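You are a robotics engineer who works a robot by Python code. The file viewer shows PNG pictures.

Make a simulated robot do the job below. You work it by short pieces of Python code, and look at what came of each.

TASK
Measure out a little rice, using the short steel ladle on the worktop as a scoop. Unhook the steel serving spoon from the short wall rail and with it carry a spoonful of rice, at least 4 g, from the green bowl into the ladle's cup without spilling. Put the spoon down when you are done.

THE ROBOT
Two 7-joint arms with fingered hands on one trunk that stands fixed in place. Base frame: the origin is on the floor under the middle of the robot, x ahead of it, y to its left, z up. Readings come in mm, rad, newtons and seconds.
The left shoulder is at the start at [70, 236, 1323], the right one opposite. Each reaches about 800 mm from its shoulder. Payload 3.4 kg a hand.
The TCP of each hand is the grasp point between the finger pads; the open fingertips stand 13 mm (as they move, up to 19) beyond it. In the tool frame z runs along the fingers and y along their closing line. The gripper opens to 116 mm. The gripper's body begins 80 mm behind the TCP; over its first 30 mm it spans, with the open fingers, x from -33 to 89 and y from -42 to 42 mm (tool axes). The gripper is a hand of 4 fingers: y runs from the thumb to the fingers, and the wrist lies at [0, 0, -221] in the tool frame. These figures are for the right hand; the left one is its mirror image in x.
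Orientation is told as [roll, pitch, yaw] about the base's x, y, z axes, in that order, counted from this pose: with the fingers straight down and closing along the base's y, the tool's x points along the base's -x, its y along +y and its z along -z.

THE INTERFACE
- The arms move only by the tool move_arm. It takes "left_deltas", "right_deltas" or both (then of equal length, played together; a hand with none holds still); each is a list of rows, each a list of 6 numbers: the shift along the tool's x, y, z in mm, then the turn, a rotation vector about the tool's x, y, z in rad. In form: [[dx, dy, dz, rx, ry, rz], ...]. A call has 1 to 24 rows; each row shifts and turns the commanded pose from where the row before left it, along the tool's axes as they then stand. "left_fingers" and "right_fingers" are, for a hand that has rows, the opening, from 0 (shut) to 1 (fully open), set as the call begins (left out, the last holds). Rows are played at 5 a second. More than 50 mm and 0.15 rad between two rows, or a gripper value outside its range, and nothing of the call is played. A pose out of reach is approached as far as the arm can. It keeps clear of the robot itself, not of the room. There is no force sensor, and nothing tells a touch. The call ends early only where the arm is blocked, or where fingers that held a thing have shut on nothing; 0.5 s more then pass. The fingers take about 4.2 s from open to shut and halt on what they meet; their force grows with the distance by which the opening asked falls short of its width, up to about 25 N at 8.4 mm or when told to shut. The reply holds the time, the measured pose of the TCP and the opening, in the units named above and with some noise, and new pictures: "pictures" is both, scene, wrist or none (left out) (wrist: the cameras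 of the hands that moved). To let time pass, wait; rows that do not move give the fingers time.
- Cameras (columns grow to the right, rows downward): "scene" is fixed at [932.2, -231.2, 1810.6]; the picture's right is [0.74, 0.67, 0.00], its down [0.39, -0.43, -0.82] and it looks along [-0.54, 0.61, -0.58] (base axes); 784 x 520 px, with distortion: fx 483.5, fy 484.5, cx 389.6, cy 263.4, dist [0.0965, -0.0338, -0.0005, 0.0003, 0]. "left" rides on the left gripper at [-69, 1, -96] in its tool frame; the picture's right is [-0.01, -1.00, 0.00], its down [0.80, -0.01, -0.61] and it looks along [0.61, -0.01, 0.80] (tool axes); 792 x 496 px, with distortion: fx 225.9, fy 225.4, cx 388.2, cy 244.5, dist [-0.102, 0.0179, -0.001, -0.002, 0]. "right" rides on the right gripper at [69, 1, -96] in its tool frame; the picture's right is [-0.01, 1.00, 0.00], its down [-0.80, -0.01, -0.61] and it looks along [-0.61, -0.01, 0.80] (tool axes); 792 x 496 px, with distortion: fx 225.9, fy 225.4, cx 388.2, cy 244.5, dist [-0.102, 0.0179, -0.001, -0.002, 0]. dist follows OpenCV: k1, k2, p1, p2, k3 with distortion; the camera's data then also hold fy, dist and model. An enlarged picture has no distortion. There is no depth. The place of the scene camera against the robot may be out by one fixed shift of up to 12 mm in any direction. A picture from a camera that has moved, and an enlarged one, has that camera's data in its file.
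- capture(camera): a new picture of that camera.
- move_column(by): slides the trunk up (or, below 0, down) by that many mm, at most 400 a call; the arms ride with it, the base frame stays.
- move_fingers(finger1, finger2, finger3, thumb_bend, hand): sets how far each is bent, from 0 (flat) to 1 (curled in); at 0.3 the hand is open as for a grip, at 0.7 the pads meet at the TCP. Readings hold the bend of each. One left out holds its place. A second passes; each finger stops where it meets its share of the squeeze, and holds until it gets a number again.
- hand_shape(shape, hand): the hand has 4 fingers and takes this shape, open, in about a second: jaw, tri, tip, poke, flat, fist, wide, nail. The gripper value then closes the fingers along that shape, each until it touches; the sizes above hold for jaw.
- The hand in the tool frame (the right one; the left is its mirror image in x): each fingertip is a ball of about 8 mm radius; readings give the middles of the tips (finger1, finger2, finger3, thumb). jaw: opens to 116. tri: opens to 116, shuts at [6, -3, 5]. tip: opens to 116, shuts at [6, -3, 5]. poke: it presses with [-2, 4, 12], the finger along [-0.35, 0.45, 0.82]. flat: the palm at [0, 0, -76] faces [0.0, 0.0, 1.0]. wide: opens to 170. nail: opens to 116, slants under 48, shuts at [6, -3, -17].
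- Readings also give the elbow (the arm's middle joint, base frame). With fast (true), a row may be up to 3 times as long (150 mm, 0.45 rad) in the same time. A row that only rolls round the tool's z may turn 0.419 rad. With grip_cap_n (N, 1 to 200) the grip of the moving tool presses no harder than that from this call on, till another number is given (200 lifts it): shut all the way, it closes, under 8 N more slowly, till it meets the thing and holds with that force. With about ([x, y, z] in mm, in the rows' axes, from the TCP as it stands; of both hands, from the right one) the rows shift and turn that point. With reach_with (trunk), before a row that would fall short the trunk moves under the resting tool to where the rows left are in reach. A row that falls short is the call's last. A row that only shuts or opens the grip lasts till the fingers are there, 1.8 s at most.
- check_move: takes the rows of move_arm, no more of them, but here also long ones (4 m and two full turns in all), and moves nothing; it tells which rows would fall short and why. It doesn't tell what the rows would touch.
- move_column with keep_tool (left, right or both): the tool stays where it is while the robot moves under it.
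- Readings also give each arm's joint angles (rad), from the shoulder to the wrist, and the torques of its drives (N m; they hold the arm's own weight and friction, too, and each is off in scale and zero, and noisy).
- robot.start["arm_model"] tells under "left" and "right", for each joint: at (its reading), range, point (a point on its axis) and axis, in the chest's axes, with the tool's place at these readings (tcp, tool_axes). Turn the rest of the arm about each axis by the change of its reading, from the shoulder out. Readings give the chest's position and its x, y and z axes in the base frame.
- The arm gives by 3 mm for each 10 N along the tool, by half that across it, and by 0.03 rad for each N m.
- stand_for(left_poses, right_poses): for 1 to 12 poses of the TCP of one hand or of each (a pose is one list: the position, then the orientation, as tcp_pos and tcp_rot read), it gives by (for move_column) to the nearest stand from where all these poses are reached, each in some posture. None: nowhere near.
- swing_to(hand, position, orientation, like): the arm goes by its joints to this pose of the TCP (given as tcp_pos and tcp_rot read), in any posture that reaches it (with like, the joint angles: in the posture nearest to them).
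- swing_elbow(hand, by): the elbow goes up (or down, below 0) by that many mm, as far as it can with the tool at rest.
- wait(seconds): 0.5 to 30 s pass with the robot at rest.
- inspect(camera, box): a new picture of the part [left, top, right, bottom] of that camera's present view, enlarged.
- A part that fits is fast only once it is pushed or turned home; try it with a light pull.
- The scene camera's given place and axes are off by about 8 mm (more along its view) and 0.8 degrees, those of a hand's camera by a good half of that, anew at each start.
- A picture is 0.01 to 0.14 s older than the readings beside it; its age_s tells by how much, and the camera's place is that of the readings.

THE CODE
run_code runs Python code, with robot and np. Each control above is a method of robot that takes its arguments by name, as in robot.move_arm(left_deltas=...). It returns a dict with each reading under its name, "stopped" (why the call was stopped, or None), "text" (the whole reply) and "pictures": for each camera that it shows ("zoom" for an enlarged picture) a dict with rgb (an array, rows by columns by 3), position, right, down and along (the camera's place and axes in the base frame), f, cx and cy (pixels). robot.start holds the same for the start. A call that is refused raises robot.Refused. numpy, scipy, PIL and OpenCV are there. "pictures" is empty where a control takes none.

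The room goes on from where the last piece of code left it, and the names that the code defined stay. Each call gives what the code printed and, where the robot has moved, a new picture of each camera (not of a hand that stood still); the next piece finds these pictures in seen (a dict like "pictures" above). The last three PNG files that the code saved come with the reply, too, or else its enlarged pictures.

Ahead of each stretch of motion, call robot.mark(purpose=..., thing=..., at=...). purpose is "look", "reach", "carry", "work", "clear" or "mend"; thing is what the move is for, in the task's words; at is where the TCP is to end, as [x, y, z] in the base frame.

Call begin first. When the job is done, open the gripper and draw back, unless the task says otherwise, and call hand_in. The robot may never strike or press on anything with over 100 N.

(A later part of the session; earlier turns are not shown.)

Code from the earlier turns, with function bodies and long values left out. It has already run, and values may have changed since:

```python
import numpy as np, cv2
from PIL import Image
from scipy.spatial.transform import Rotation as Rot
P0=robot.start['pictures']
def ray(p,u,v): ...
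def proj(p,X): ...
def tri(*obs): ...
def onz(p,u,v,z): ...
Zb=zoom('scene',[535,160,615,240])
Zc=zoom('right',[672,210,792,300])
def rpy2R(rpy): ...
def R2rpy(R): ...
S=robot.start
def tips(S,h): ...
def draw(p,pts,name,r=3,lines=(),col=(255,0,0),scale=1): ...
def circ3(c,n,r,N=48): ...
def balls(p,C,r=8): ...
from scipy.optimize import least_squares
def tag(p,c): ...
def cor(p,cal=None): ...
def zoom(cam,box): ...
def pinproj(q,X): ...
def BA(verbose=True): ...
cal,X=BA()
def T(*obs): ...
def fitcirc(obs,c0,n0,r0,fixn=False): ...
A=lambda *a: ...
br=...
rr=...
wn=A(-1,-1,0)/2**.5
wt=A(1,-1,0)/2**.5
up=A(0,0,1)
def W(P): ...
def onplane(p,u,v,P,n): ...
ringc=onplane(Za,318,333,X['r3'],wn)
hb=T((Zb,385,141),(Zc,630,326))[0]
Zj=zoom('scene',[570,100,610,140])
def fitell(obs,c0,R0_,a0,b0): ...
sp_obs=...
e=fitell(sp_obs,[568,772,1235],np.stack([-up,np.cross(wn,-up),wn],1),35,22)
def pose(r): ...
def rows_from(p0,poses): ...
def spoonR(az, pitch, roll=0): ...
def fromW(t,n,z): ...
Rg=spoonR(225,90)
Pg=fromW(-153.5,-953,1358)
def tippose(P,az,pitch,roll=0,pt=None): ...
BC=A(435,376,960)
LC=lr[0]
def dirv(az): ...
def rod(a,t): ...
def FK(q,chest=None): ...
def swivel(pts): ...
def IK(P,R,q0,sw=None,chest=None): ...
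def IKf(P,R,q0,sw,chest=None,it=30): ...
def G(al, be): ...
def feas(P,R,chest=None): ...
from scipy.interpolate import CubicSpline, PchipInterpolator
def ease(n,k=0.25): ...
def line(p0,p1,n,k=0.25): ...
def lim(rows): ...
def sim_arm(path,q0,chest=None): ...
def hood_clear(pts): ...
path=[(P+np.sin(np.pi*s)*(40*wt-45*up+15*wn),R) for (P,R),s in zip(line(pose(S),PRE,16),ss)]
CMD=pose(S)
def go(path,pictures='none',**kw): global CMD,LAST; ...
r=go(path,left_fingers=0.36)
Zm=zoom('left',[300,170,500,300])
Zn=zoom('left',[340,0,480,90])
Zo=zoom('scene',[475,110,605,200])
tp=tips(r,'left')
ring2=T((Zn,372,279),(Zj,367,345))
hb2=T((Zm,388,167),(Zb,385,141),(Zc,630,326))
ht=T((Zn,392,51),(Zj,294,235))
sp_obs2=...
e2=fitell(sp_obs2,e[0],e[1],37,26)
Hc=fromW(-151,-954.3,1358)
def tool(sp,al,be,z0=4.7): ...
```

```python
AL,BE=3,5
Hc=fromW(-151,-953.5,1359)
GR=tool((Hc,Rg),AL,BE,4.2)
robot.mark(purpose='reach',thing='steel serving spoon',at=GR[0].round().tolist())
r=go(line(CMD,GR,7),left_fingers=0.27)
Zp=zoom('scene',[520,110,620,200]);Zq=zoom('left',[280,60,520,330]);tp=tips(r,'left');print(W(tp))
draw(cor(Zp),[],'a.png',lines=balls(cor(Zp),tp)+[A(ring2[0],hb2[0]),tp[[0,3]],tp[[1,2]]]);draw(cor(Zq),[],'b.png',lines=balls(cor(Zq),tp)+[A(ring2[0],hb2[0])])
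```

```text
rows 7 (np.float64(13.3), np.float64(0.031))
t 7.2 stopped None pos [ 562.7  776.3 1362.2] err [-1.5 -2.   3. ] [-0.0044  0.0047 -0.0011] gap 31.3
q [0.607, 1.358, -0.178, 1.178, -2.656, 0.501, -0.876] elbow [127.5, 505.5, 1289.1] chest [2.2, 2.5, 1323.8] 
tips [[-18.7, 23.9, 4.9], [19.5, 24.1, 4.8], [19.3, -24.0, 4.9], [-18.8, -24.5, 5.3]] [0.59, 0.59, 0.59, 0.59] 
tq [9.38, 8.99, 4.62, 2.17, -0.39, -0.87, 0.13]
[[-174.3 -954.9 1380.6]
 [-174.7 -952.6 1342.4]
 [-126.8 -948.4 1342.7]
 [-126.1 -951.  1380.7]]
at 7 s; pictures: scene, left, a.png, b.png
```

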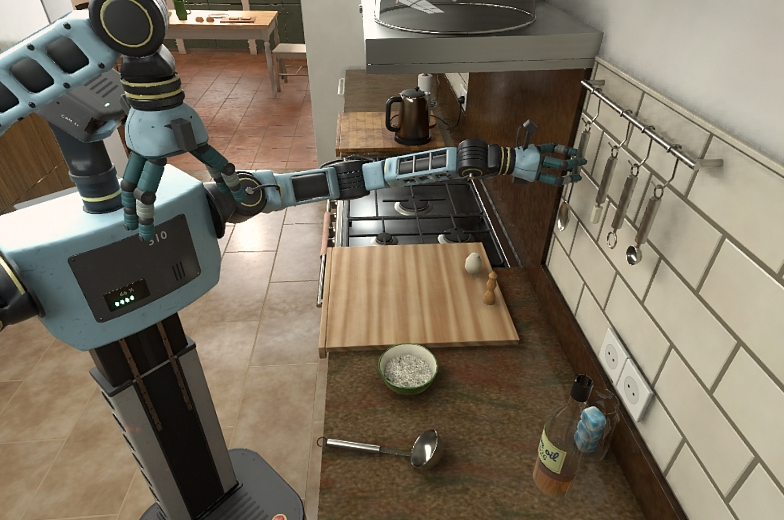

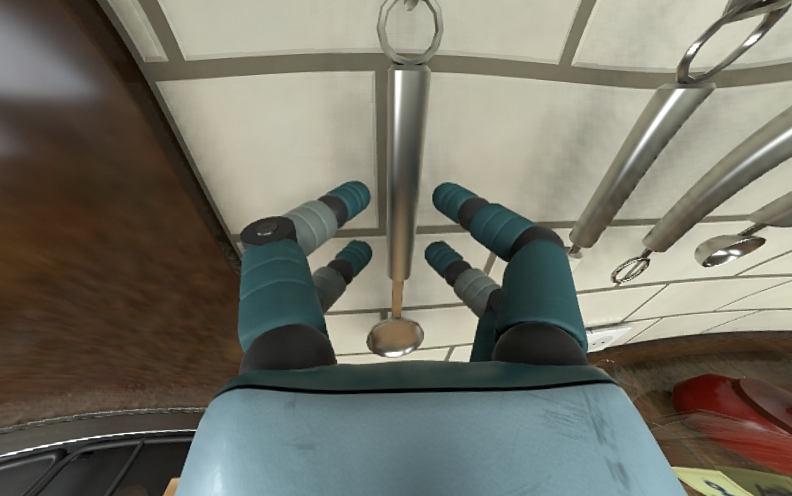

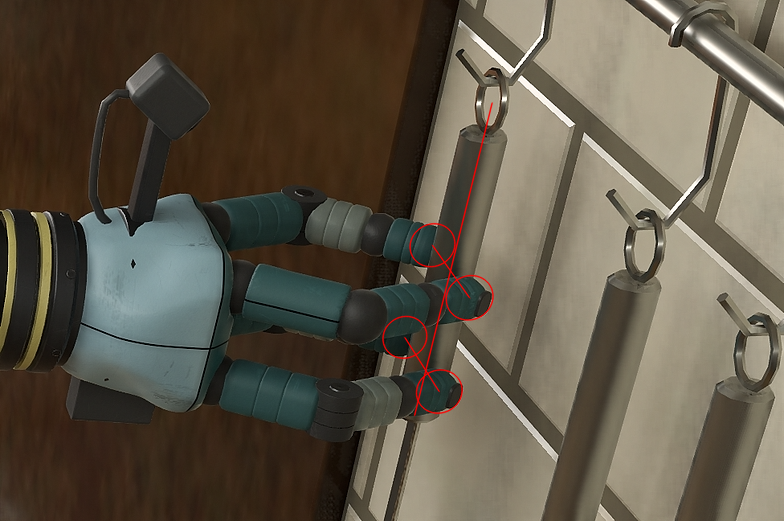

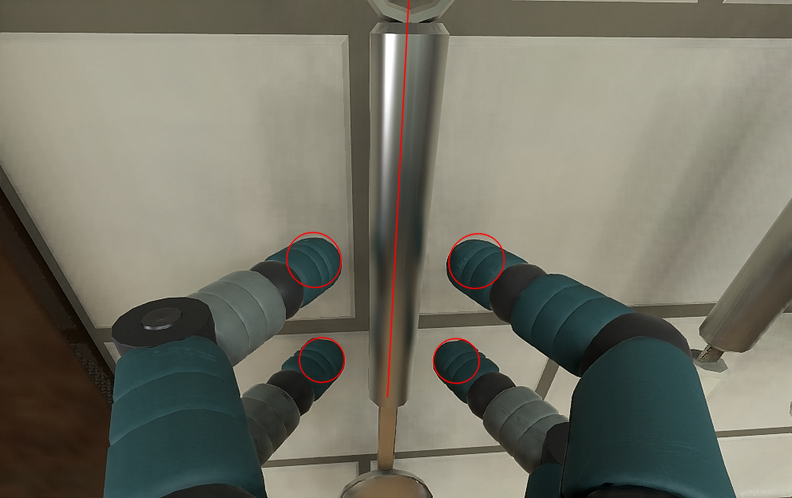

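```python
c=robot.capture(camera='left');print(c.keys());print(c['text'])
p=c['pictures']['left'];print(p['position'],Zq['position'], pose(r)[0]+pose(r)[1]@A(-69,1,-96), CMD[0]+CMD[1]@A(-69,1,-96))
```

```text
dict_keys(['stopped', 'text', 'taken', 'pictures'])
taken
[ 490.5  717.9 1436.2] [ 490.5  717.9 1436.2] [ 491.67058825  718.16778911 1436.72159904] [ 492.92426991  719.76765616 1433.14950071]
at 7 s; pictures: none, as the robot has not moved
```

```python
GR2=(CMD[0]-1.2*wn,CMD[1])
r=go([GR2]*6,left_fingers=0.0)
Zp=zoom('scene',[520,110,620,200]);Zq=zoom('left',[280,60,520,370]);tp=tips(r,'left');print(W(tp))
draw(cor(Zp),[],'a.png',lines=balls(cor(Zp),tp)+[A(ring2[0],hb2[0]),tp[[0,3]],tp[[1,2]]]);draw(cor(Zq),[],'b.png',lines=balls(cor(Zq),tp)+[A(ring2[0],hb2[0])])
```

```text
rows 6 (np.float64(1.2), np.float64(0.0))
t 8.9 stopped None pos [ 563.5  777.3 1361.1] err [-1.6 -1.9  1.9] [ 0.0029  0.0004 -0.0022] gap 12.3
q [0.62, 1.349, -0.183, 1.168, -2.662, 0.494, -0.888] elbow [132.7, 501.8, 1288.0] chest [2.3, 2.4, 1323.8] 
tips [[-19.6, 12.6, 3.8], [19.9, 12.7, 3.7], [18.6, -12.0, 3.9], [-19.1, -12.1, 4.1]] [0.67, 0.67, 0.68, 0.66] 
tq [8.72, 8.29, 4.35, 1.84, -0.39, -0.64, 0.17]
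[[-163.3 -954.  1380.5]
 [-163.6 -951.9 1341.1]
 [-139.  -950.  1342.3]
 [-138.6 -952.  1379.9]]
at 9 s; pictures: scene, left, a.png, b.png
```

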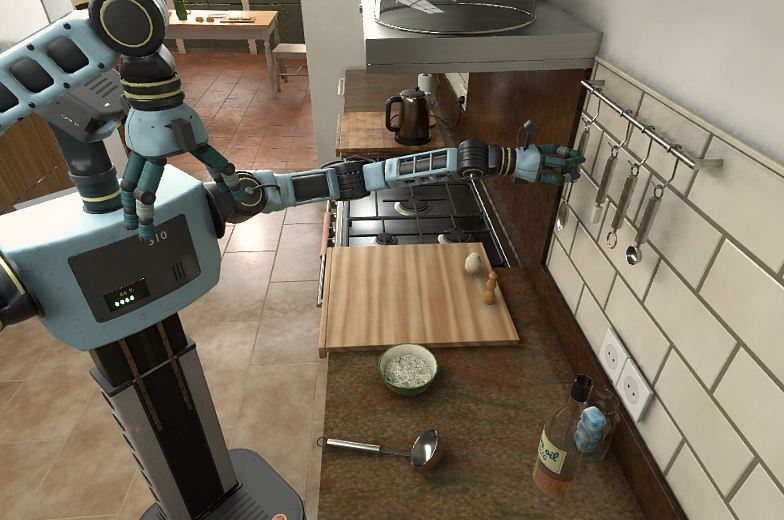

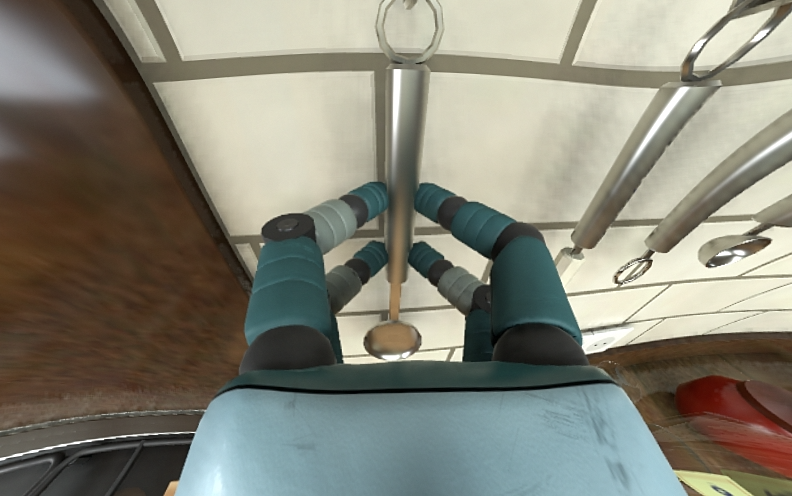

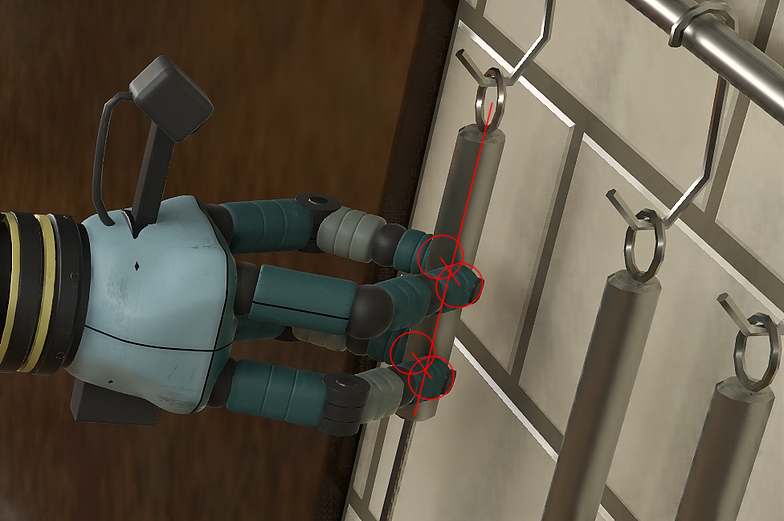

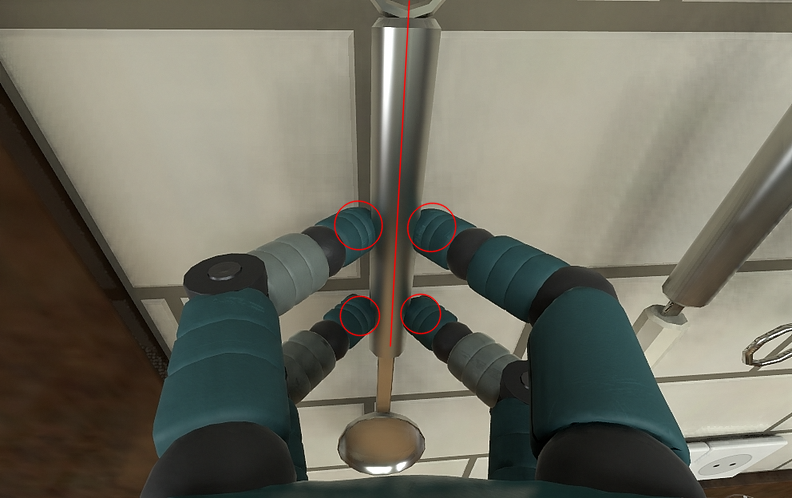

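```python
P_,R_=CMD
offs=[(0.3,2.5),(1.5,6),(5,9),(9.5,13),(14,17),(19,21),(26,24),(35,25),(45,25),(52,24)]
path=[(P_+o*wn+z*up,R_) for o,z in offs]
robot.mark(purpose='carry',thing='steel serving spoon',at=path[-1][0].round().tolist())
r=go(path)
Zp=zoom('scene',[505,85,625,235]);Zq=zoom('left',[330,270,462,375]);Zq2=zoom('left',[340,0,480,90])
```

```text
rows 10 (np.float64(10.0), np.float64(0.0))
t 11.5 stopped None pos [ 526.8  742.3 1385.2] err [-1.5 -0.1  2. ] [ 0.0004 -0.0004 -0.0001] gap 12.6
q [0.035, 1.297, 0.508, 1.482, -2.681, 0.691, -0.93] elbow [96.3, 503.7, 1264.6] chest [2.1, 2.6, 1323.7] 
tips [[-19.6, 12.6, 3.8], [19.9, 12.7, 3.7], [18.6, -12.0, 3.9], [-19.1, -12.1, 4.1]] [0.67, 0.67, 0.68, 0.66] 
tq [8.17, 10.14, 5.17, 2.54, -0.61, -1.01, 0.09]
at 11 s; pictures: scene, left, 060_zoom.png, 061_zoom.png, 062_zoom.png
```

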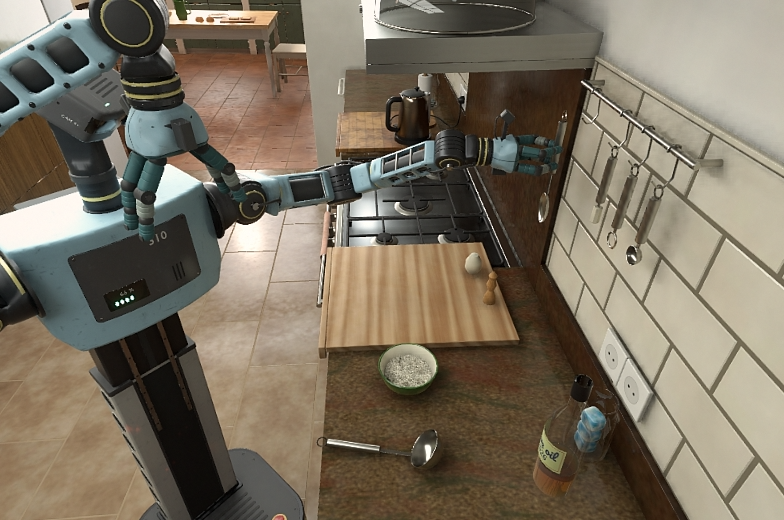

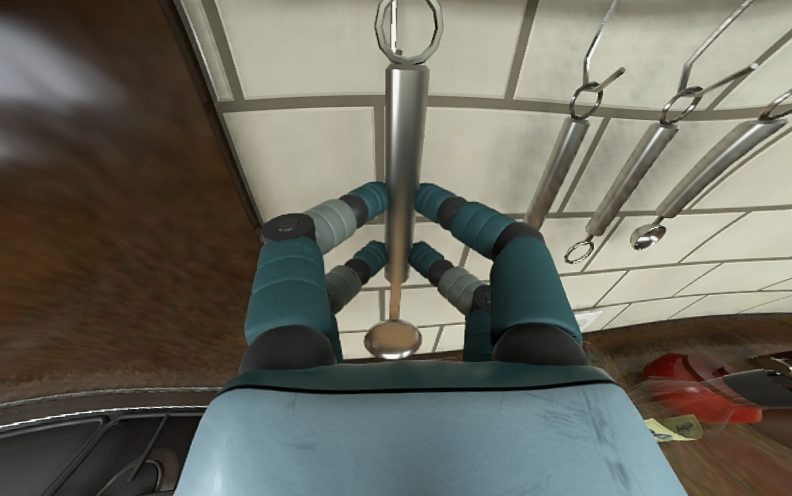

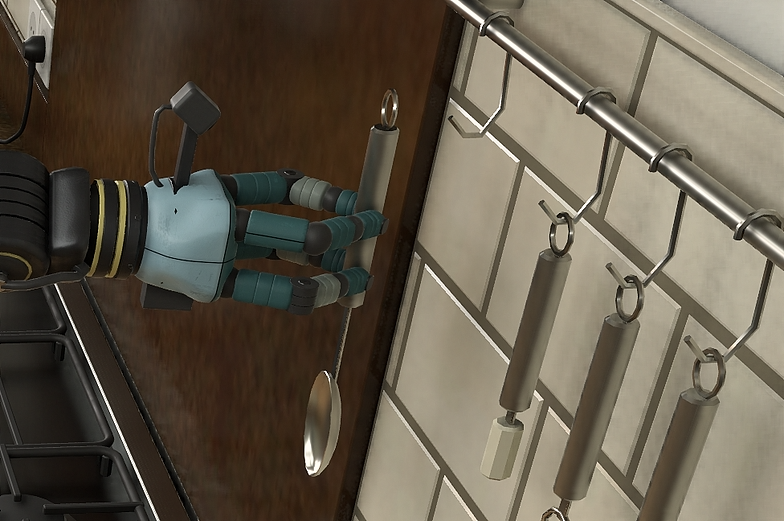

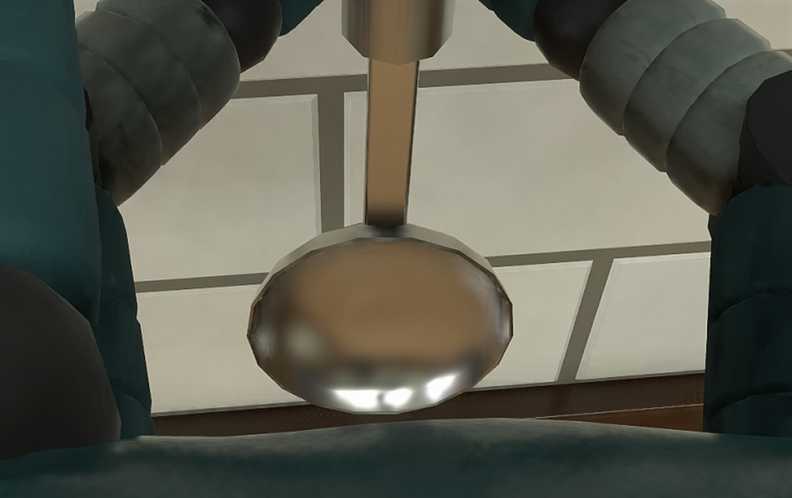

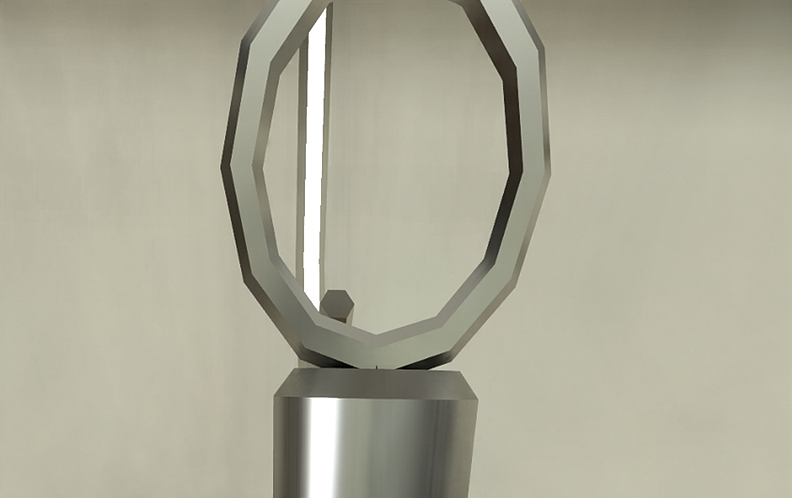

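```python
Zt=zoom('scene',[522,186,566,230]);r_un=r
print(T((Zp,389,107),(Zq2,386,167)),T((Zp,352,298),(Zq,397,35)))
```

```text
(array([ 529. ,  744.1, 1469.3]), [1.1, 1.1]) (array([ 528.9,  743.5, 1346.9]), [2.1, 2.1])
at 11 s; pictures: 064_zoom.png
```

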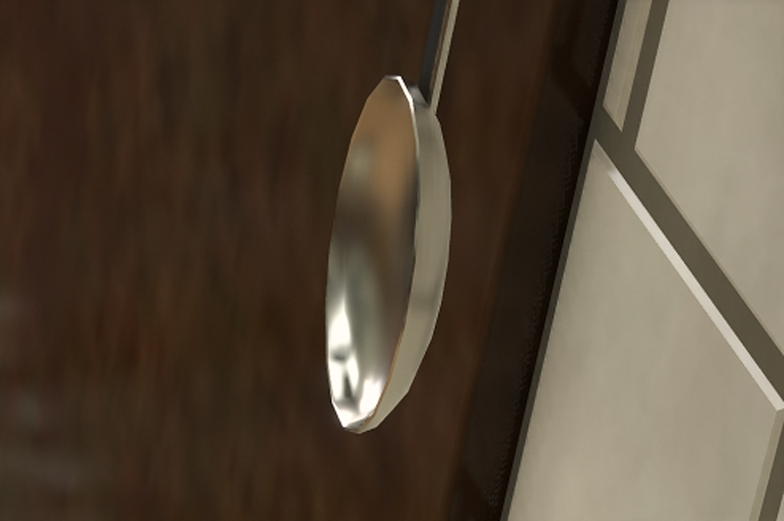

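```python
obs=[(Zt,A((388,76),(400,77),(411,100),(417,140),(417,195),(413,255),(405,320),(392,368),(376,410),(360,425),(345,426),(333,403),(328,355),(327,300),(331,240),(339,180),(352,130),(370,95))),
(Zq,A((378,238),(410,239),(440,245),(468,257),(491,273),(507,297),(513,322),(509,347),(495,370),(473,391),(443,405),(410,413),(372,414),(338,410),(305,400),(277,384),(257,362),(248,337),(252,312),(263,290),(282,270),(310,254),(343,243)))]
e3=fitell(obs,e2[0]+52*wn+24*up,e2[1],37,26);print(W(e3[0]),W(e3[1].T*100)/100,e3[2],e3[3])
Pm,Rm=pose(r_un)
SC=Rm.T@(e3[0]-Pm);print('centre in tool',SC,'axes in tool\n',Rm.T@e3[1])
ringT=Rm.T@(A(529,744.1,1469.3)-Pm);hbT=Rm.T@(A(528.9,743.5,1346.9)-Pm);print(ringT,hbT)
t=np.linspace(0,2*np.pi,49)
def shell(c,Rr,a,b,d,fr=(0,.3,.55,.75,.9,.98)): return [c+np.sqrt(1-f*f)*(np.outer(np.cos(t)*a,Rr[:,0])+np.outer(np.sin(t)*b,Rr[:,1]))-f*d*Rr[:,2] for f in fr]
draw(cor(Zt),[],'a.png',lines=shell(e3[0],e3[1],*e3[2],12));draw(cor(Zq),[],'b.png',lines=shell(e3[0],e3[1],*e3[2],12))
```

```text
[-151.8 -895.4 1258.5] [[ 0.04   0.009 -0.999]
 [ 0.997  0.064  0.04 ]
 [-0.065  0.998  0.006]] [36.32398832 26.32613231] 0.9702462713548047
centre in tool [126.65158207  -0.73960455   4.65187088] axes in tool
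 [[ 0.99810213 -0.04120471  0.04576367]
 [-0.04020195 -0.99893549 -0.02262046]
 [ 0.04664702  0.02073774 -0.99869615]]
[-8.41343702e+01 -2.61625429e-02 -1.51560676e+00] [38.12536535 -0.43424663  4.35981042]
at 11 s; pictures: a.png, b.png
```

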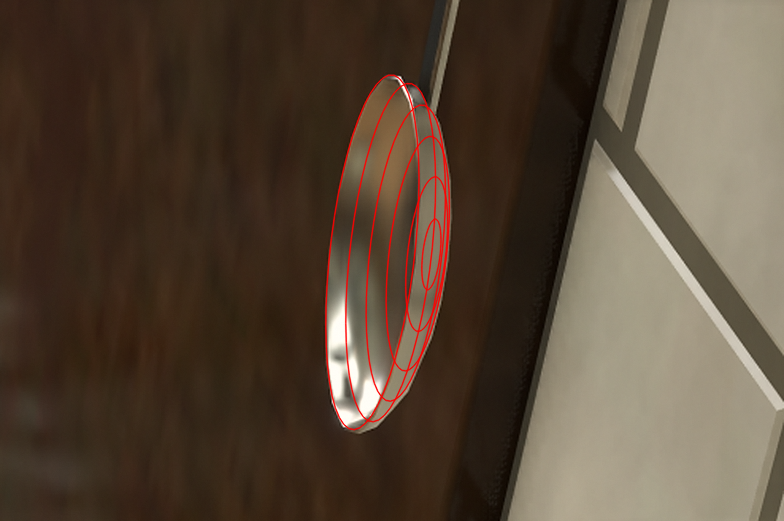

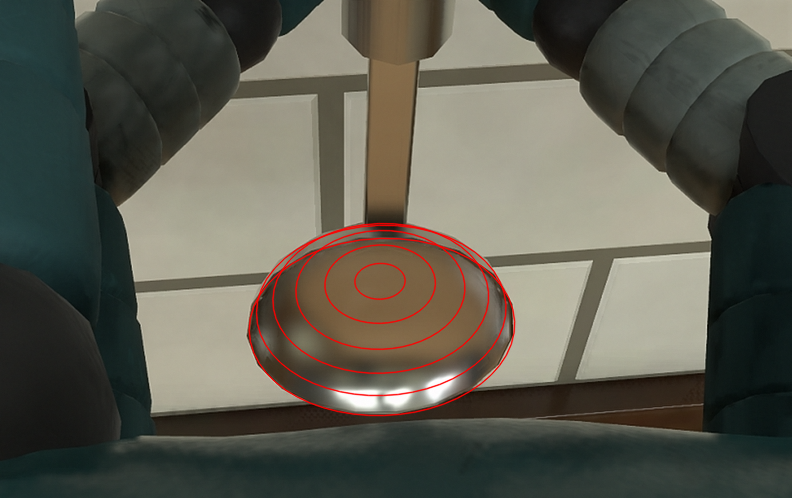

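```python
bot=onz(cor(P0['scene']),552,478,900);print('bottle',bot,onplane(P0['scene'],583,380,bot,wt),'jug',onz(cor(P0['scene']),588,448,900))
def setgrip(c,a,n):
    global SC,SR
    a=a/np.linalg.norm(a);n=n-a*(a@n);n/=np.linalg.norm(n);SC=c;SR=np.stack([a,np.cross(-n,a),-n],1)
setgrip(A(126.7,-0.5,4.5),A(0.999,-0.003,0.047),A(0.046,-0.023,-0.9987))
SA,SB,SD=36.5,26.4,12.
def sp2tool(sp): P,R=sp;Rt=R@SR.T;return P-Rt@SC,Rt
def tool2sp(tl): P,R=tl;return P+R@SC,R@SR
def sp_at(P,az,pitch,roll=0,pt=A(SA,0,0)):
    R=spoonR(az,pitch,roll);return np.array(P,float)-R@pt,R
tt=np.linspace(0,2*np.pi,36,endpoint=False)
SPB=np.vstack([np.stack([np.sqrt(1-f*f)*SA*np.cos(tt),np.sqrt(1-f*f)*SB*np.sin(tt),0*tt+f*SD],1) for f in (0,.3,.55,.75,.9,.98)])
SPS=np.array([[x,y,7.5] for x in np.arange(-89,-30,2.) for y in (-4,4)])
SPH=np.array([[x,8.7*np.cos(a),4.5+8.7*np.sin(a)] for x in np.arange(-200,-87,2.) for a in np.linspace(0,np.pi,7)])
SPF=np.array([[x+9*np.cos(a),y,8+9*np.sin(a)] for x in (-107,-146) for y in (-19,-12,12,19) for a in np.linspace(0,np.pi,7)])
SPALL=np.vstack([SPB,SPS,SPH,SPF])
prof=A((0,907),(28,907),(43,915),(54,925),(57.3,932.5),(66,960),(69.6,960),(59.5,925))
PROF=np.vstack([np.linspace(a,b,30) for a,b in zip(prof[:-1],prof[1:])])
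from scipy.spatial import cKDTree
kd=cKDTree(PROF);BC=A(435,376.2,0)
def bowl_clear(sp):
    out=[]
    for S_ in (SPB,np.vstack([SPS,SPH,SPF])):
        Q=sp[0]+S_@sp[1].T;out.append(round(kd.query(np.stack([np.linalg.norm(Q[:,:2]-BC[:2],axis=1),Q[:,2]],1))[0].min(),1))
    return out
AZ=-15
def scoop_pose(u,z,p): return sp_at(BC+u*dirv(AZ)+z*up,AZ,p)
K=A((-18,972,40),(-12,950,41),(-4,933,42),(9,923,41),(24,921,36),(37,925,29),(44,936,21),(46,952,12),(45,970,4),(43,988,0))
for k in K: print(k,bowl_clear(scoop_pose(*k)))
END=sp2tool(scoop_pose(*K[0]));print(END[0],CMD[0])
N=24;ss=ease(N,0.2)
R_off=spoonR(225,90).T@tool2sp(CMD)[1];rv=Rot.from_matrix(R_off).as_rotvec()
cs=CubicSpline([0,0.35,0.7,1],[CMD[0],A(460,640,1305),A(365,500,1190),END[0]],bc_type='natural')
pt_=PchipInterpolator([0,0.3,0.6,1],[90,60,42,40]);az_=PchipInterpolator([0,0.3,0.65,1],[225,250,298,360+AZ])
path=[(cs(s),spoonR(float(az_(s)),float(pt_(s)))@Rot.from_rotvec(rv*(1-s)).as_matrix()@SR.T) for s in ss]
print(lim(rows_from(CMD,path)))
for tl,(q,pts,er) in zip(path,sim_arm(path,LAST['left_joint angles'])):
    sp=tool2sp(tl);print((sp[0]+SA*sp[1][:,0]).round(),bowl_clear(sp),q.round(2),round(swivel(pts)),round(hood_clear(pts)),round(er,3))
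print(robot.check_move(left_deltas=rows_from(CMD,path))['text'])
print(robot.check_move(left_deltas=rows_from(CMD,path[1::2]+[sp2tool(scoop_pose(*k)) for k in K[1:]]))['text'])
```

```text
bottle [799.22616329 385.46406947 900.        ] [ 798.82915446  385.06706065 1184.34864712] jug [823.41519856 496.83251213 900.        ]
[-18. 972.  40.] [np.float64(28.3), np.float64(49.9)]
[-12. 950.  41.] [np.float64(16.5), np.float64(28.6)]
[ -4. 933.  42.] [np.float64(12.9), np.float64(14.3)]
[  9. 923.  41.] [np.float64(14.4), np.float64(13.7)]
[ 24. 921.  36.] [np.float64(12.1), np.float64(13.8)]
[ 37. 925.  29.] [np.float64(11.1), np.float64(11.8)]
[ 44. 936.  21.] [np.float64(13.6), np.float64(9.5)]
[ 46. 952.  12.] [np.float64(16.7), np.float64(7.9)]
[ 45. 970.   4.] [np.float64(23.3), np.float64(10.2)]
[ 43. 988.   0.] [np.float64(34.7), np.float64(19.0)]
[ 295.87141032  413.39022784 1075.82982628] [ 528.31919007  742.38240723 1383.21981102]
(np.float64(29.6), np.float64(0.137))
[ 522.  734. 1218.] [np.float64(392.3), np.float64(445.4)] [ 0.05  1.32  0.47  1.47 -2.68  0.72 -0.9 ] 58 168 0.0
[ 513.  723. 1214.] [np.float64(380.0), np.float64(435.1)] [ 0.04  1.32  0.48  1.5  -2.67  0.8  -0.88] 59 169 0.0
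[ 501.  706. 1208.] [np.float64(362.7), np.float64(420.4)] [ 0.04  1.34  0.47  1.55 -2.67  0.92 -0.85] 59 171 0.0
[ 486.  684. 1202.] [np.float64(341.1), np.float64(401.7)] [ 0.05  1.37  0.44  1.59 -2.65  1.06 -0.78] 62 173 0.0
[ 472.  657. 1196.] [np.float64(317.5), np.float64(380.9)] [ 0.06  1.43  0.39  1.62 -2.61  1.2  -0.69] 66 173 0.0
[ 460.  631. 1190.] [np.float64(295.0), np.float64(360.3)] [ 0.07  1.51  0.32  1.65 -2.55  1.32 -0.57] 73 169 0.001
[ 450.  603. 1184.] [np.float64(273.6), np.float64(339.9)] [ 0.05  1.62  0.26  1.67 -2.45  1.4  -0.42] 81 157 0.0
[ 443.  576. 1177.] [np.float64(253.1), np.float64(319.5)] [-0.01  1.72  0.24  1.69 -2.34  1.48 -0.28] 88 145 0.0
[ 437.  548. 1170.] [np.float64(233.5), np.float64(298.9)] [-0.09  1.79  0.27  1.71 -2.24  1.55 -0.15] 94 136 0.0
[ 433.  519. 1163.] [np.float64(215.4), np.float64(278.3)] [-0.17  1.85  0.3   1.72 -2.14  1.64 -0.01] 98 130 0.0
[ 432.  491. 1155.] [np.float64(199.4), np.float64(258.1)] [-0.24  1.89  0.34  1.73 -2.04  1.71  0.14] 101 126 0.0
[ 433.  465. 1145.] [np.float64(185.0), np.float64(238.6)] [-0.3   1.92  0.37  1.74 -1.95  1.78  0.29] 104 124 0.0
[ 435.  443. 1133.] [np.float64(171.8), np.float64(219.7)] [-0.35  1.94  0.4   1.76 -1.87  1.84  0.46] 105 124 0.0
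[ 436.  425. 1119.] [np.float64(158.0), np.float64(200.9)] [-0.41  1.95  0.42  1.79 -1.79  1.88  0.63] 107 124 0.0
[ 436.  411. 1103.] [np.float64(143.5), np.float64(182.4)] [-0.46  1.97  0.43  1.82 -1.72  1.91  0.8 ] 109 124 0.0
[ 436.  399. 1086.] [np.float64(129.4), np.float64(164.4)] [-0.52  1.98  0.45  1.84 -1.65  1.93  0.97] 110 126 0.0
[ 435.  391. 1068.] [np.float64(115.3), np.float64(146.7)] [-0.57  1.98  0.46  1.86 -1.58  1.93  1.13] 111 129 0.0
[ 434.  385. 1051.] [np.float64(101.1), np.float64(128.8)] [-0.62  1.99  0.46  1.87 -1.51  1.91  1.27] 112 133 0.0
[ 432.  381. 1033.] [np.float64(86.0), np.float64(110.6)] [-0.67  1.99  0.47  1.87 -1.45  1.89  1.41] 113 137 0.0
[ 429.  380. 1014.] [np.float64(69.7), np.float64(92.1)] [-0.72  1.98  0.46  1.88 -1.39  1.86  1.54] 114 142 0.0
[426. 380. 998.] [np.float64(54.2), np.float64(75.7)] [-0.76  1.98  0.46  1.88 -1.35  1.82  1.64] 115 147 0.0
[422. 380. 985.] [np.float64(41.9), np.float64(63.1)] [-0.79  1.97  0.46  1.88 -1.32  1.79  1.72] 115 150 0.0
[419. 381. 977.] [np.float64(33.1), np.float64(54.5)] [-0.81  1.96  0.46  1.88 -1.3   1.76  1.77] 115 153 0.001
[418. 381. 972.] [np.float64(28.3), np.float64(49.9)] [-0.82  1.96  0.45  1.89 -1.29  1.75  1.8 ] 116 154 0.0
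every row is in reach
left fingertips at the last pose, as now bent (base frame): [[274.0, 406.0, 1085.0], [303.0, 398.0, 1062.0], [310.0, 422.0, 1062.0], [281.0, 430.0, 1085.0]]
every row is in reach
left fingertips at the last pose, as now bent (base frame): [[296.0, 400.0, 982.0], [332.0, 390.0, 984.0], [339.0, 414.0, 985.0], [302.0, 424.0, 983.0]]
at 11 s; pictures: scene
```

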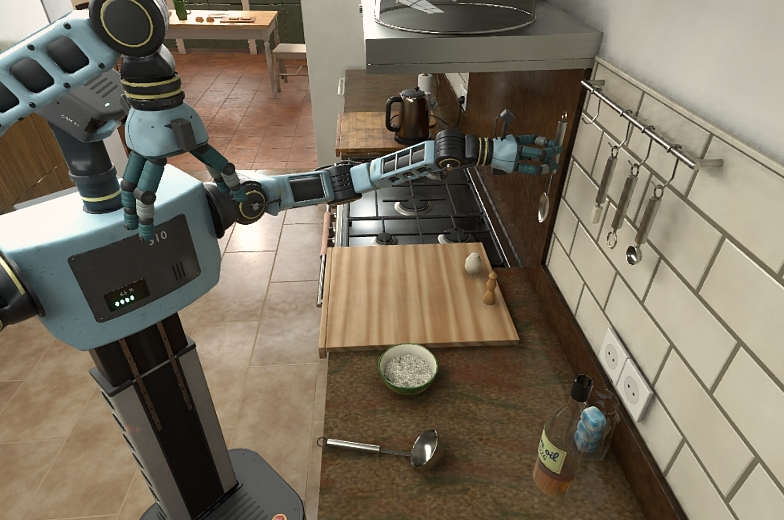

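```python
robot.mark(purpose='carry',thing='steel serving spoon',at=END[0].round().tolist())
r=go(path)
def overlay(p,r,name,extra=()):
    sp=tool2sp(pose(r));rim=sp[0]+np.vstack([SPB[:36],SPB[:1]])@sp[1].T;ax=sp[0]+A((-200,0,4.5),(-36,0,4.5))@sp[1].T
    draw(cor(p),[],name,lines=[rim,ax]+list(extra))
BR=[circ3(br[0],up,br[2]),circ3(rr[0],up,rr[2])]
Zu=zoom('scene',[335,290,465,400]);Zv=zoom('left',[290,220,500,380]);Zw=zoom('right',[470,80,570,180])
overlay(Zu,r,'a.png',BR);overlay(Zv,r,'b.png',BR);overlay(Zw,r,'c.png',BR)
```

```text
rows 24 (np.float64(29.6), np.float64(0.137))
t 17.0 stopped None pos [ 293.3  412.9 1077.7] err [-2.6 -0.5  1.9] [-0.0024 -0.0006 -0.    ] gap 12.6
q [-0.653, 2.136, 0.19, 1.913, -1.155, 1.587, 1.747] elbow [186.0, 464.3, 1427.7] chest [2.1, 2.0, 1323.5] 
tips [[-19.6, 12.6, 3.8], [19.9, 12.7, 3.7], [18.6, -12.0, 3.9], [-19.1, -12.1, 4.1]] [0.67, 0.67, 0.68, 0.66] 
tq [11.26, 4.74, 3.51, -1.59, 0.06, 0.73, 0.07]
at 17 s; pictures: scene, left, a.png, b.png, c.png
```

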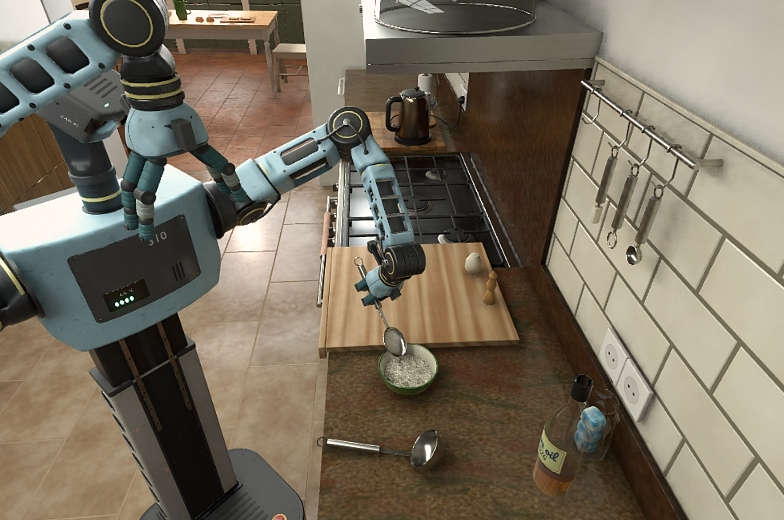

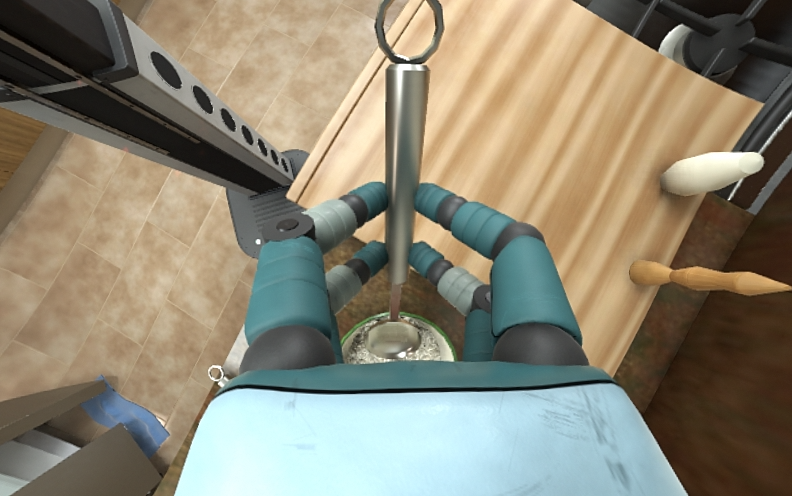

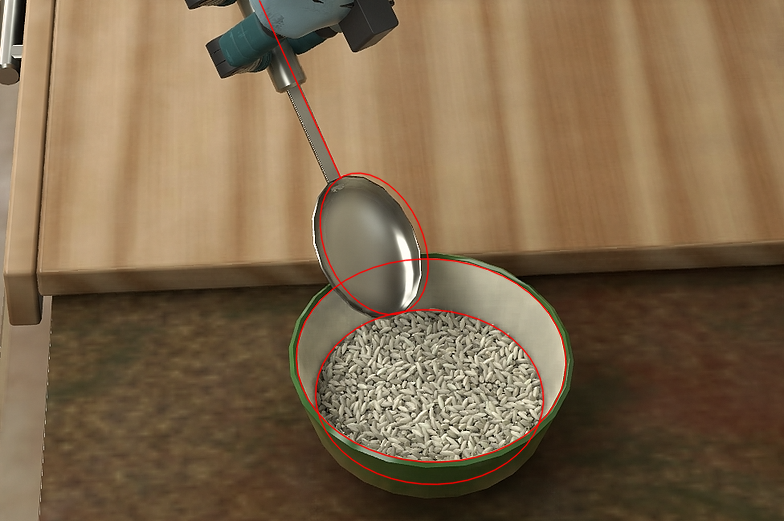

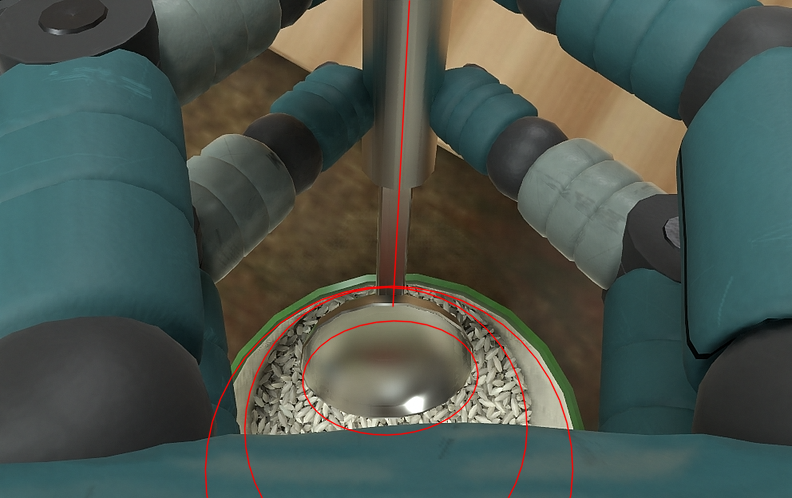

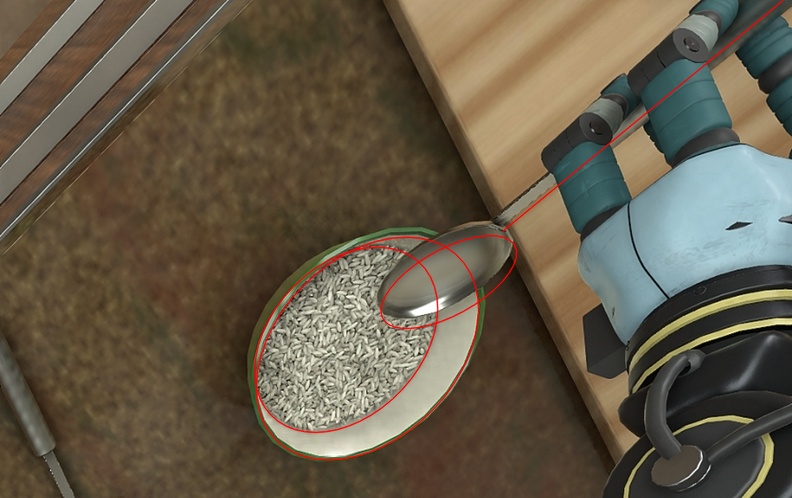

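```python
def camM(p): 
    M=np.stack([p['right'],p['down'],p['along']],1);U,_,Vt=np.linalg.svd(M);return U@Vt
for p,rr_ in ((P0['left'],S),(Zq,r_un),(Zv,r),(seen['left'],r)):
    P,R=pose(rr_);print((R.T@(p['position']-P)).round(2),(R.T@camM(p)).round(4).T.tolist())
Zq3=zoom('left',[330,270,462,375])
print(Zq3['position'],Zv['position'],Zq3['f'],Zq['f'],Zq3['cy'],Zq['cy'])
Image.fromarray(((Zq3['rgb'].astype(int)+Zq['rgb'])//2).astype(np.uint8)).save('a.png')
overlay(Zq,r_un,'b.png');overlay(Zq3,r,'c.png')
```

```text
[-69.29   1.04 -94.59] [[-0.0087, -1.0, 0.0026], [0.7951, -0.0085, -0.6065], [0.6065, -0.0032, 0.7951]]
[-67.87   0.99 -96.93] [[-0.0094, -1.0, -0.0017], [0.7949, -0.0064, -0.6067], [0.6067, -0.007, 0.7949]]
[-70.34   1.43 -94.29] [[-0.0086, -1.0, 0.0011], [0.7964, -0.0075, -0.6048], [0.6048, -0.0043, 0.7964]]
[-70.34   1.43 -94.29] [[-0.0086, -1.0, 0.0011], [0.7964, -0.0075, -0.6048], [0.6048, -0.0043, 0.7964]]
[ 293.5  409.7 1195.3] [ 293.5  409.7 1195.3] 1005.9 1005.9 -114.3 -114.3
at 17 s; pictures: a.png, b.png, c.png
```

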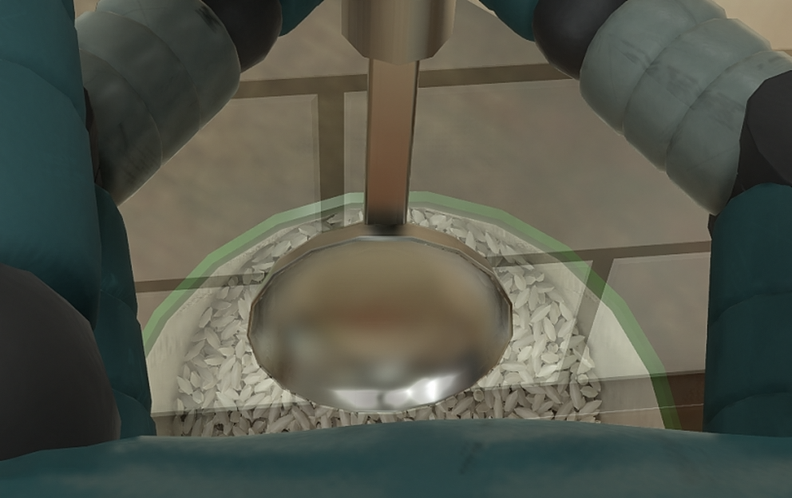

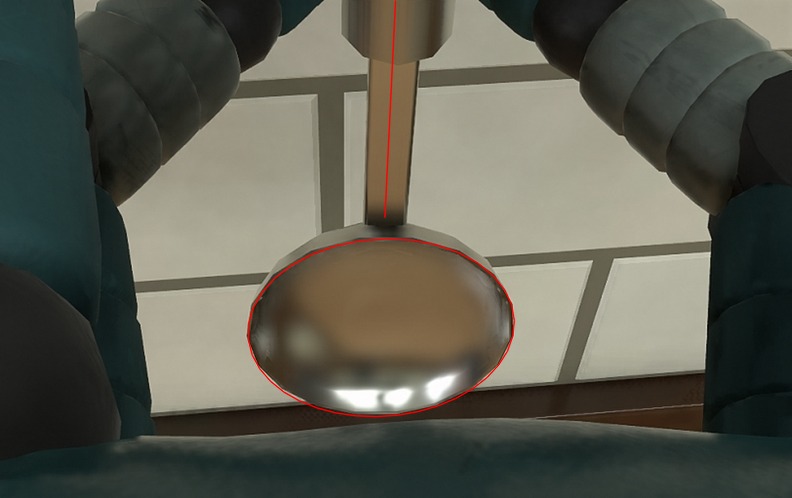

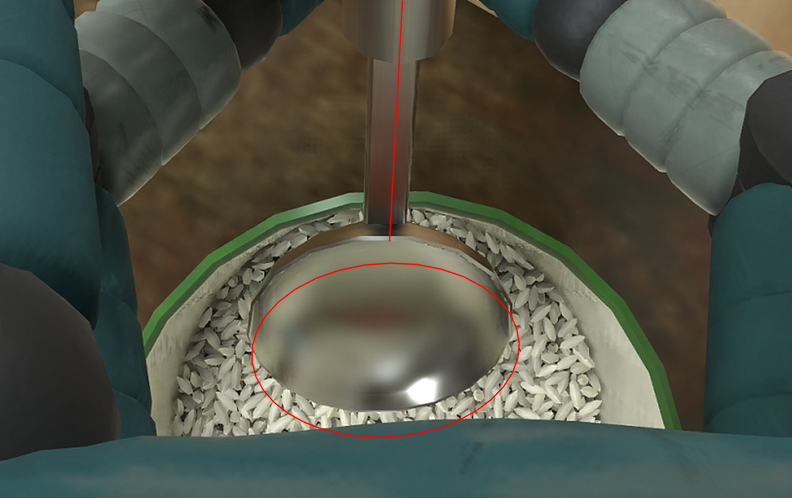

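```python
def fitshift(obs,sp,rot=False):
    t=np.linspace(0,2*np.pi,361);E=np.stack([SA*np.cos(t),SB*np.sin(t),0*t],1)
    def res(x):
        C=sp[0]+x[:3]+E@(sp[1]@Rot.from_rotvec(x[3:]).as_matrix()).T;r=[]
        for p,pts in obs:
            Q=pinproj(cor(p),C);A_=Q[:-1];B=Q[1:]-A_
            for u in pts:
                t_=np.clip(((u-A_)*B).sum(1)/(B*B).sum(1),0,1);d=np.linalg.norm(A_+t_[:,None]*B-u,axis=1);i=d.argmin()
                r.append(d[i]*np.sign(B[i,0]*(u-A_[i])[1]-B[i,1]*(u-A_[i])[0]))
        return np.r_[r,x[3:]*(10 if rot else 1e4),x[:3]*.05]
    s=least_squares(res,np.zeros(6));return s.x.round(3),np.sqrt(np.mean(s.fun**2)).round(2)
obs=[(Zu,A((345,176),(360,178),(376,186),(392,199),(405,217),(415,239),(421,262),(422,283),(417,300),(407,312),(392,318),(376,317),(358,309),(341,295),(328,275),(318,252),(314,228),(315,206),(321,190),(332,180))),
(Zw,A((378,298),(381,283),(392,266),(409,250),(431,236),(455,227),(478,224),(496,228),(508,236),(511,248),(505,265),(491,282),(472,297),(449,310),(425,317),(403,319),(387,313)))]
print(fitshift(obs,tool2sp(CMD)),fitshift(obs,tool2sp(CMD),True))
sL=tag(seen['left'],'left')
for n in ('b_nl','b_nlo','b_fr','lring','salt'): print(n,proj(cor(sL),X[n]).round(1))
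Zx=zoom('left',[180,150,360,400]);draw(cor(Zx),[X['b_nl'],X['b_nlo'],X['lring'],X['led']],'a.png')
Zy=zoom('left',[620,80,792,310]);draw(cor(Zy),[X['b_fr'],X['salt'],X['pep']],'b.png')
```

```text
(array([-6.699, -1.001, -3.821,  0.   ,  0.   , -0.   ]), np.float64(2.03)) (array([-6.726, -0.939, -3.905,  0.082, -0.017, -0.058]), np.float64(1.5))
b_nl [[295.7 203.7]]
b_nlo [[283.6 198.5]]
b_fr [[758.4 105.7]]
lring [[213.8 374.9]]
salt [[746.5 164.5]]
at 17 s; pictures: a.png, b.png
```

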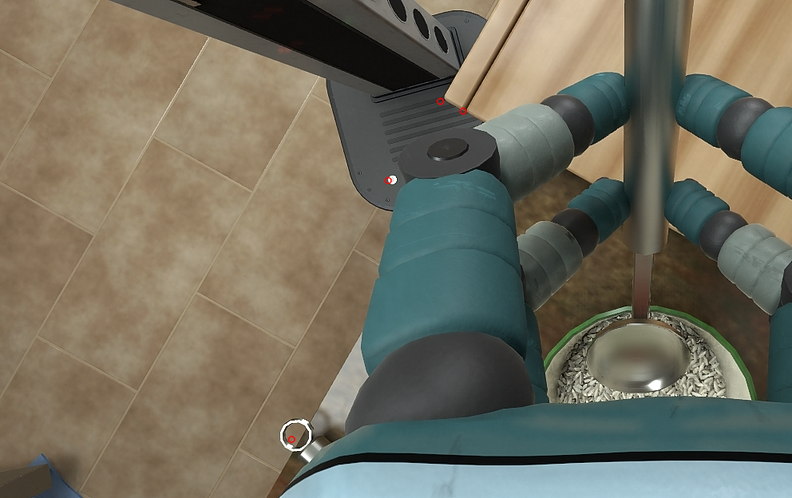

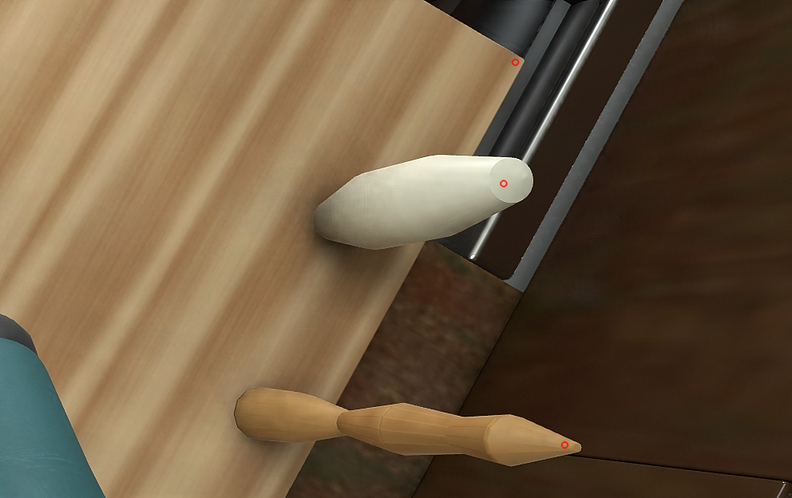

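```python
OFF=A(-6.7,-1,-3.9)
def cmdpose(sp): P,R=sp2tool(sp);return P-OFF,R
def cur_sp(): P,R=tool2sp(CMD);return P+OFF,R
def through(K,w,n,k=0.2):
    K=np.array(K,float);d=np.r_[0,np.cumsum(np.linalg.norm(np.diff(K,axis=0)*w,axis=1))]
    return PchipInterpolator(d,K)(np.clip(ease(n,k),0,1)*d[-1])
def blend(path,first,m):
    dP=CMD[0]-first[0];dv=Rot.from_matrix(CMD[1]@first[1].T).as_rotvec()
    return [(P+dP*max(0,1-(i+1)/m),Rot.from_rotvec(dv*max(0,1-(i+1)/m)).as_matrix()@R) for i,(P,R) in enumerate(path)]
K=A((-24,968,40),(-13,950,41),(-4,933,42),(9,923,41),(24,921,36))
ks=through(K,A(1,1,1),15)
path=blend([cmdpose(scoop_pose(*k)) for k in ks],cmdpose(scoop_pose(*K[0])),5)
print([bowl_clear((tool2sp(p)[0]+OFF,tool2sp(p)[1])) for p in path])
robot.mark(purpose='work',thing='rice in the green bowl',at=path[-1][0].round().tolist())
r=go(path)
def ov(p,name,extra=()):
    sp=cur_sp();rim=sp[0]+np.vstack([SPB[:36],SPB[:1]])@sp[1].T;ax=sp[0]+A((-200,0,4.5),(-36,0,4.5))@sp[1].T
    draw(cor(p),[],name,lines=[rim,ax]+list(extra))
Zu=zoom('scene',[360,325,450,400]);Zv=zoom('left',[330,270,462,375]);Zw=zoom('right',[482,105,562,180])
ov(Zu,'a.png',BR[:1]);Image.fromarray(Zv['rgb']).save('b.png');ov(Zw,'c.png',BR[:1])
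```

```text
[[np.float64(20.8), np.float64(45.4)], [np.float64(19.7), np.float64(42.1)], [np.float64(18.1), np.float64(37.3)], [np.float64(16.7), np.float64(32.4)], [np.float64(15.6), np.float64(27.7)], [np.float64(14.1), np.float64(22.9)], [np.float64(13.4), np.float64(18.2)], [np.float64(12.8), np.float64(14.7)], [np.float64(14.2), np.float64(13.3)], [np.float64(16.0), np.float64(12.9)], [np.float64(14.5), np.float64(13.6)], [np.float64(13.4), np.float64(14.5)], [np.float64(12.5), np.float64(14.4)], [np.float64(12.2), np.float64(14.0)], [np.float64(12.1), np.float64(13.8)]]
rows 15 (np.float64(6.1), np.float64(0.031))
t 21.1 stopped None pos [ 335.4  405.5 1020.9] err [-1.   0.2  1.2] [-0.0005  0.0049  0.0003] gap 12.6
q [-0.946, 2.246, 0.319, 1.735, -1.129, 1.403, 1.714] elbow [230.1, 444.7, 1404.9] chest [1.9, 1.7, 1323.5] 
tips [[-19.4, 11.3, 3.8], [19.9, 12.7, 3.7], [18.6, -12.0, 3.9], [-19.1, -12.1, 4.1]] [0.67, 0.67, 0.68, 0.66] 
tq [11.97, 3.98, 3.3, -2.1, -0.1, 0.37, 0.09]
at 22 s; pictures: scene, left, a.png, b.png, c.png
```

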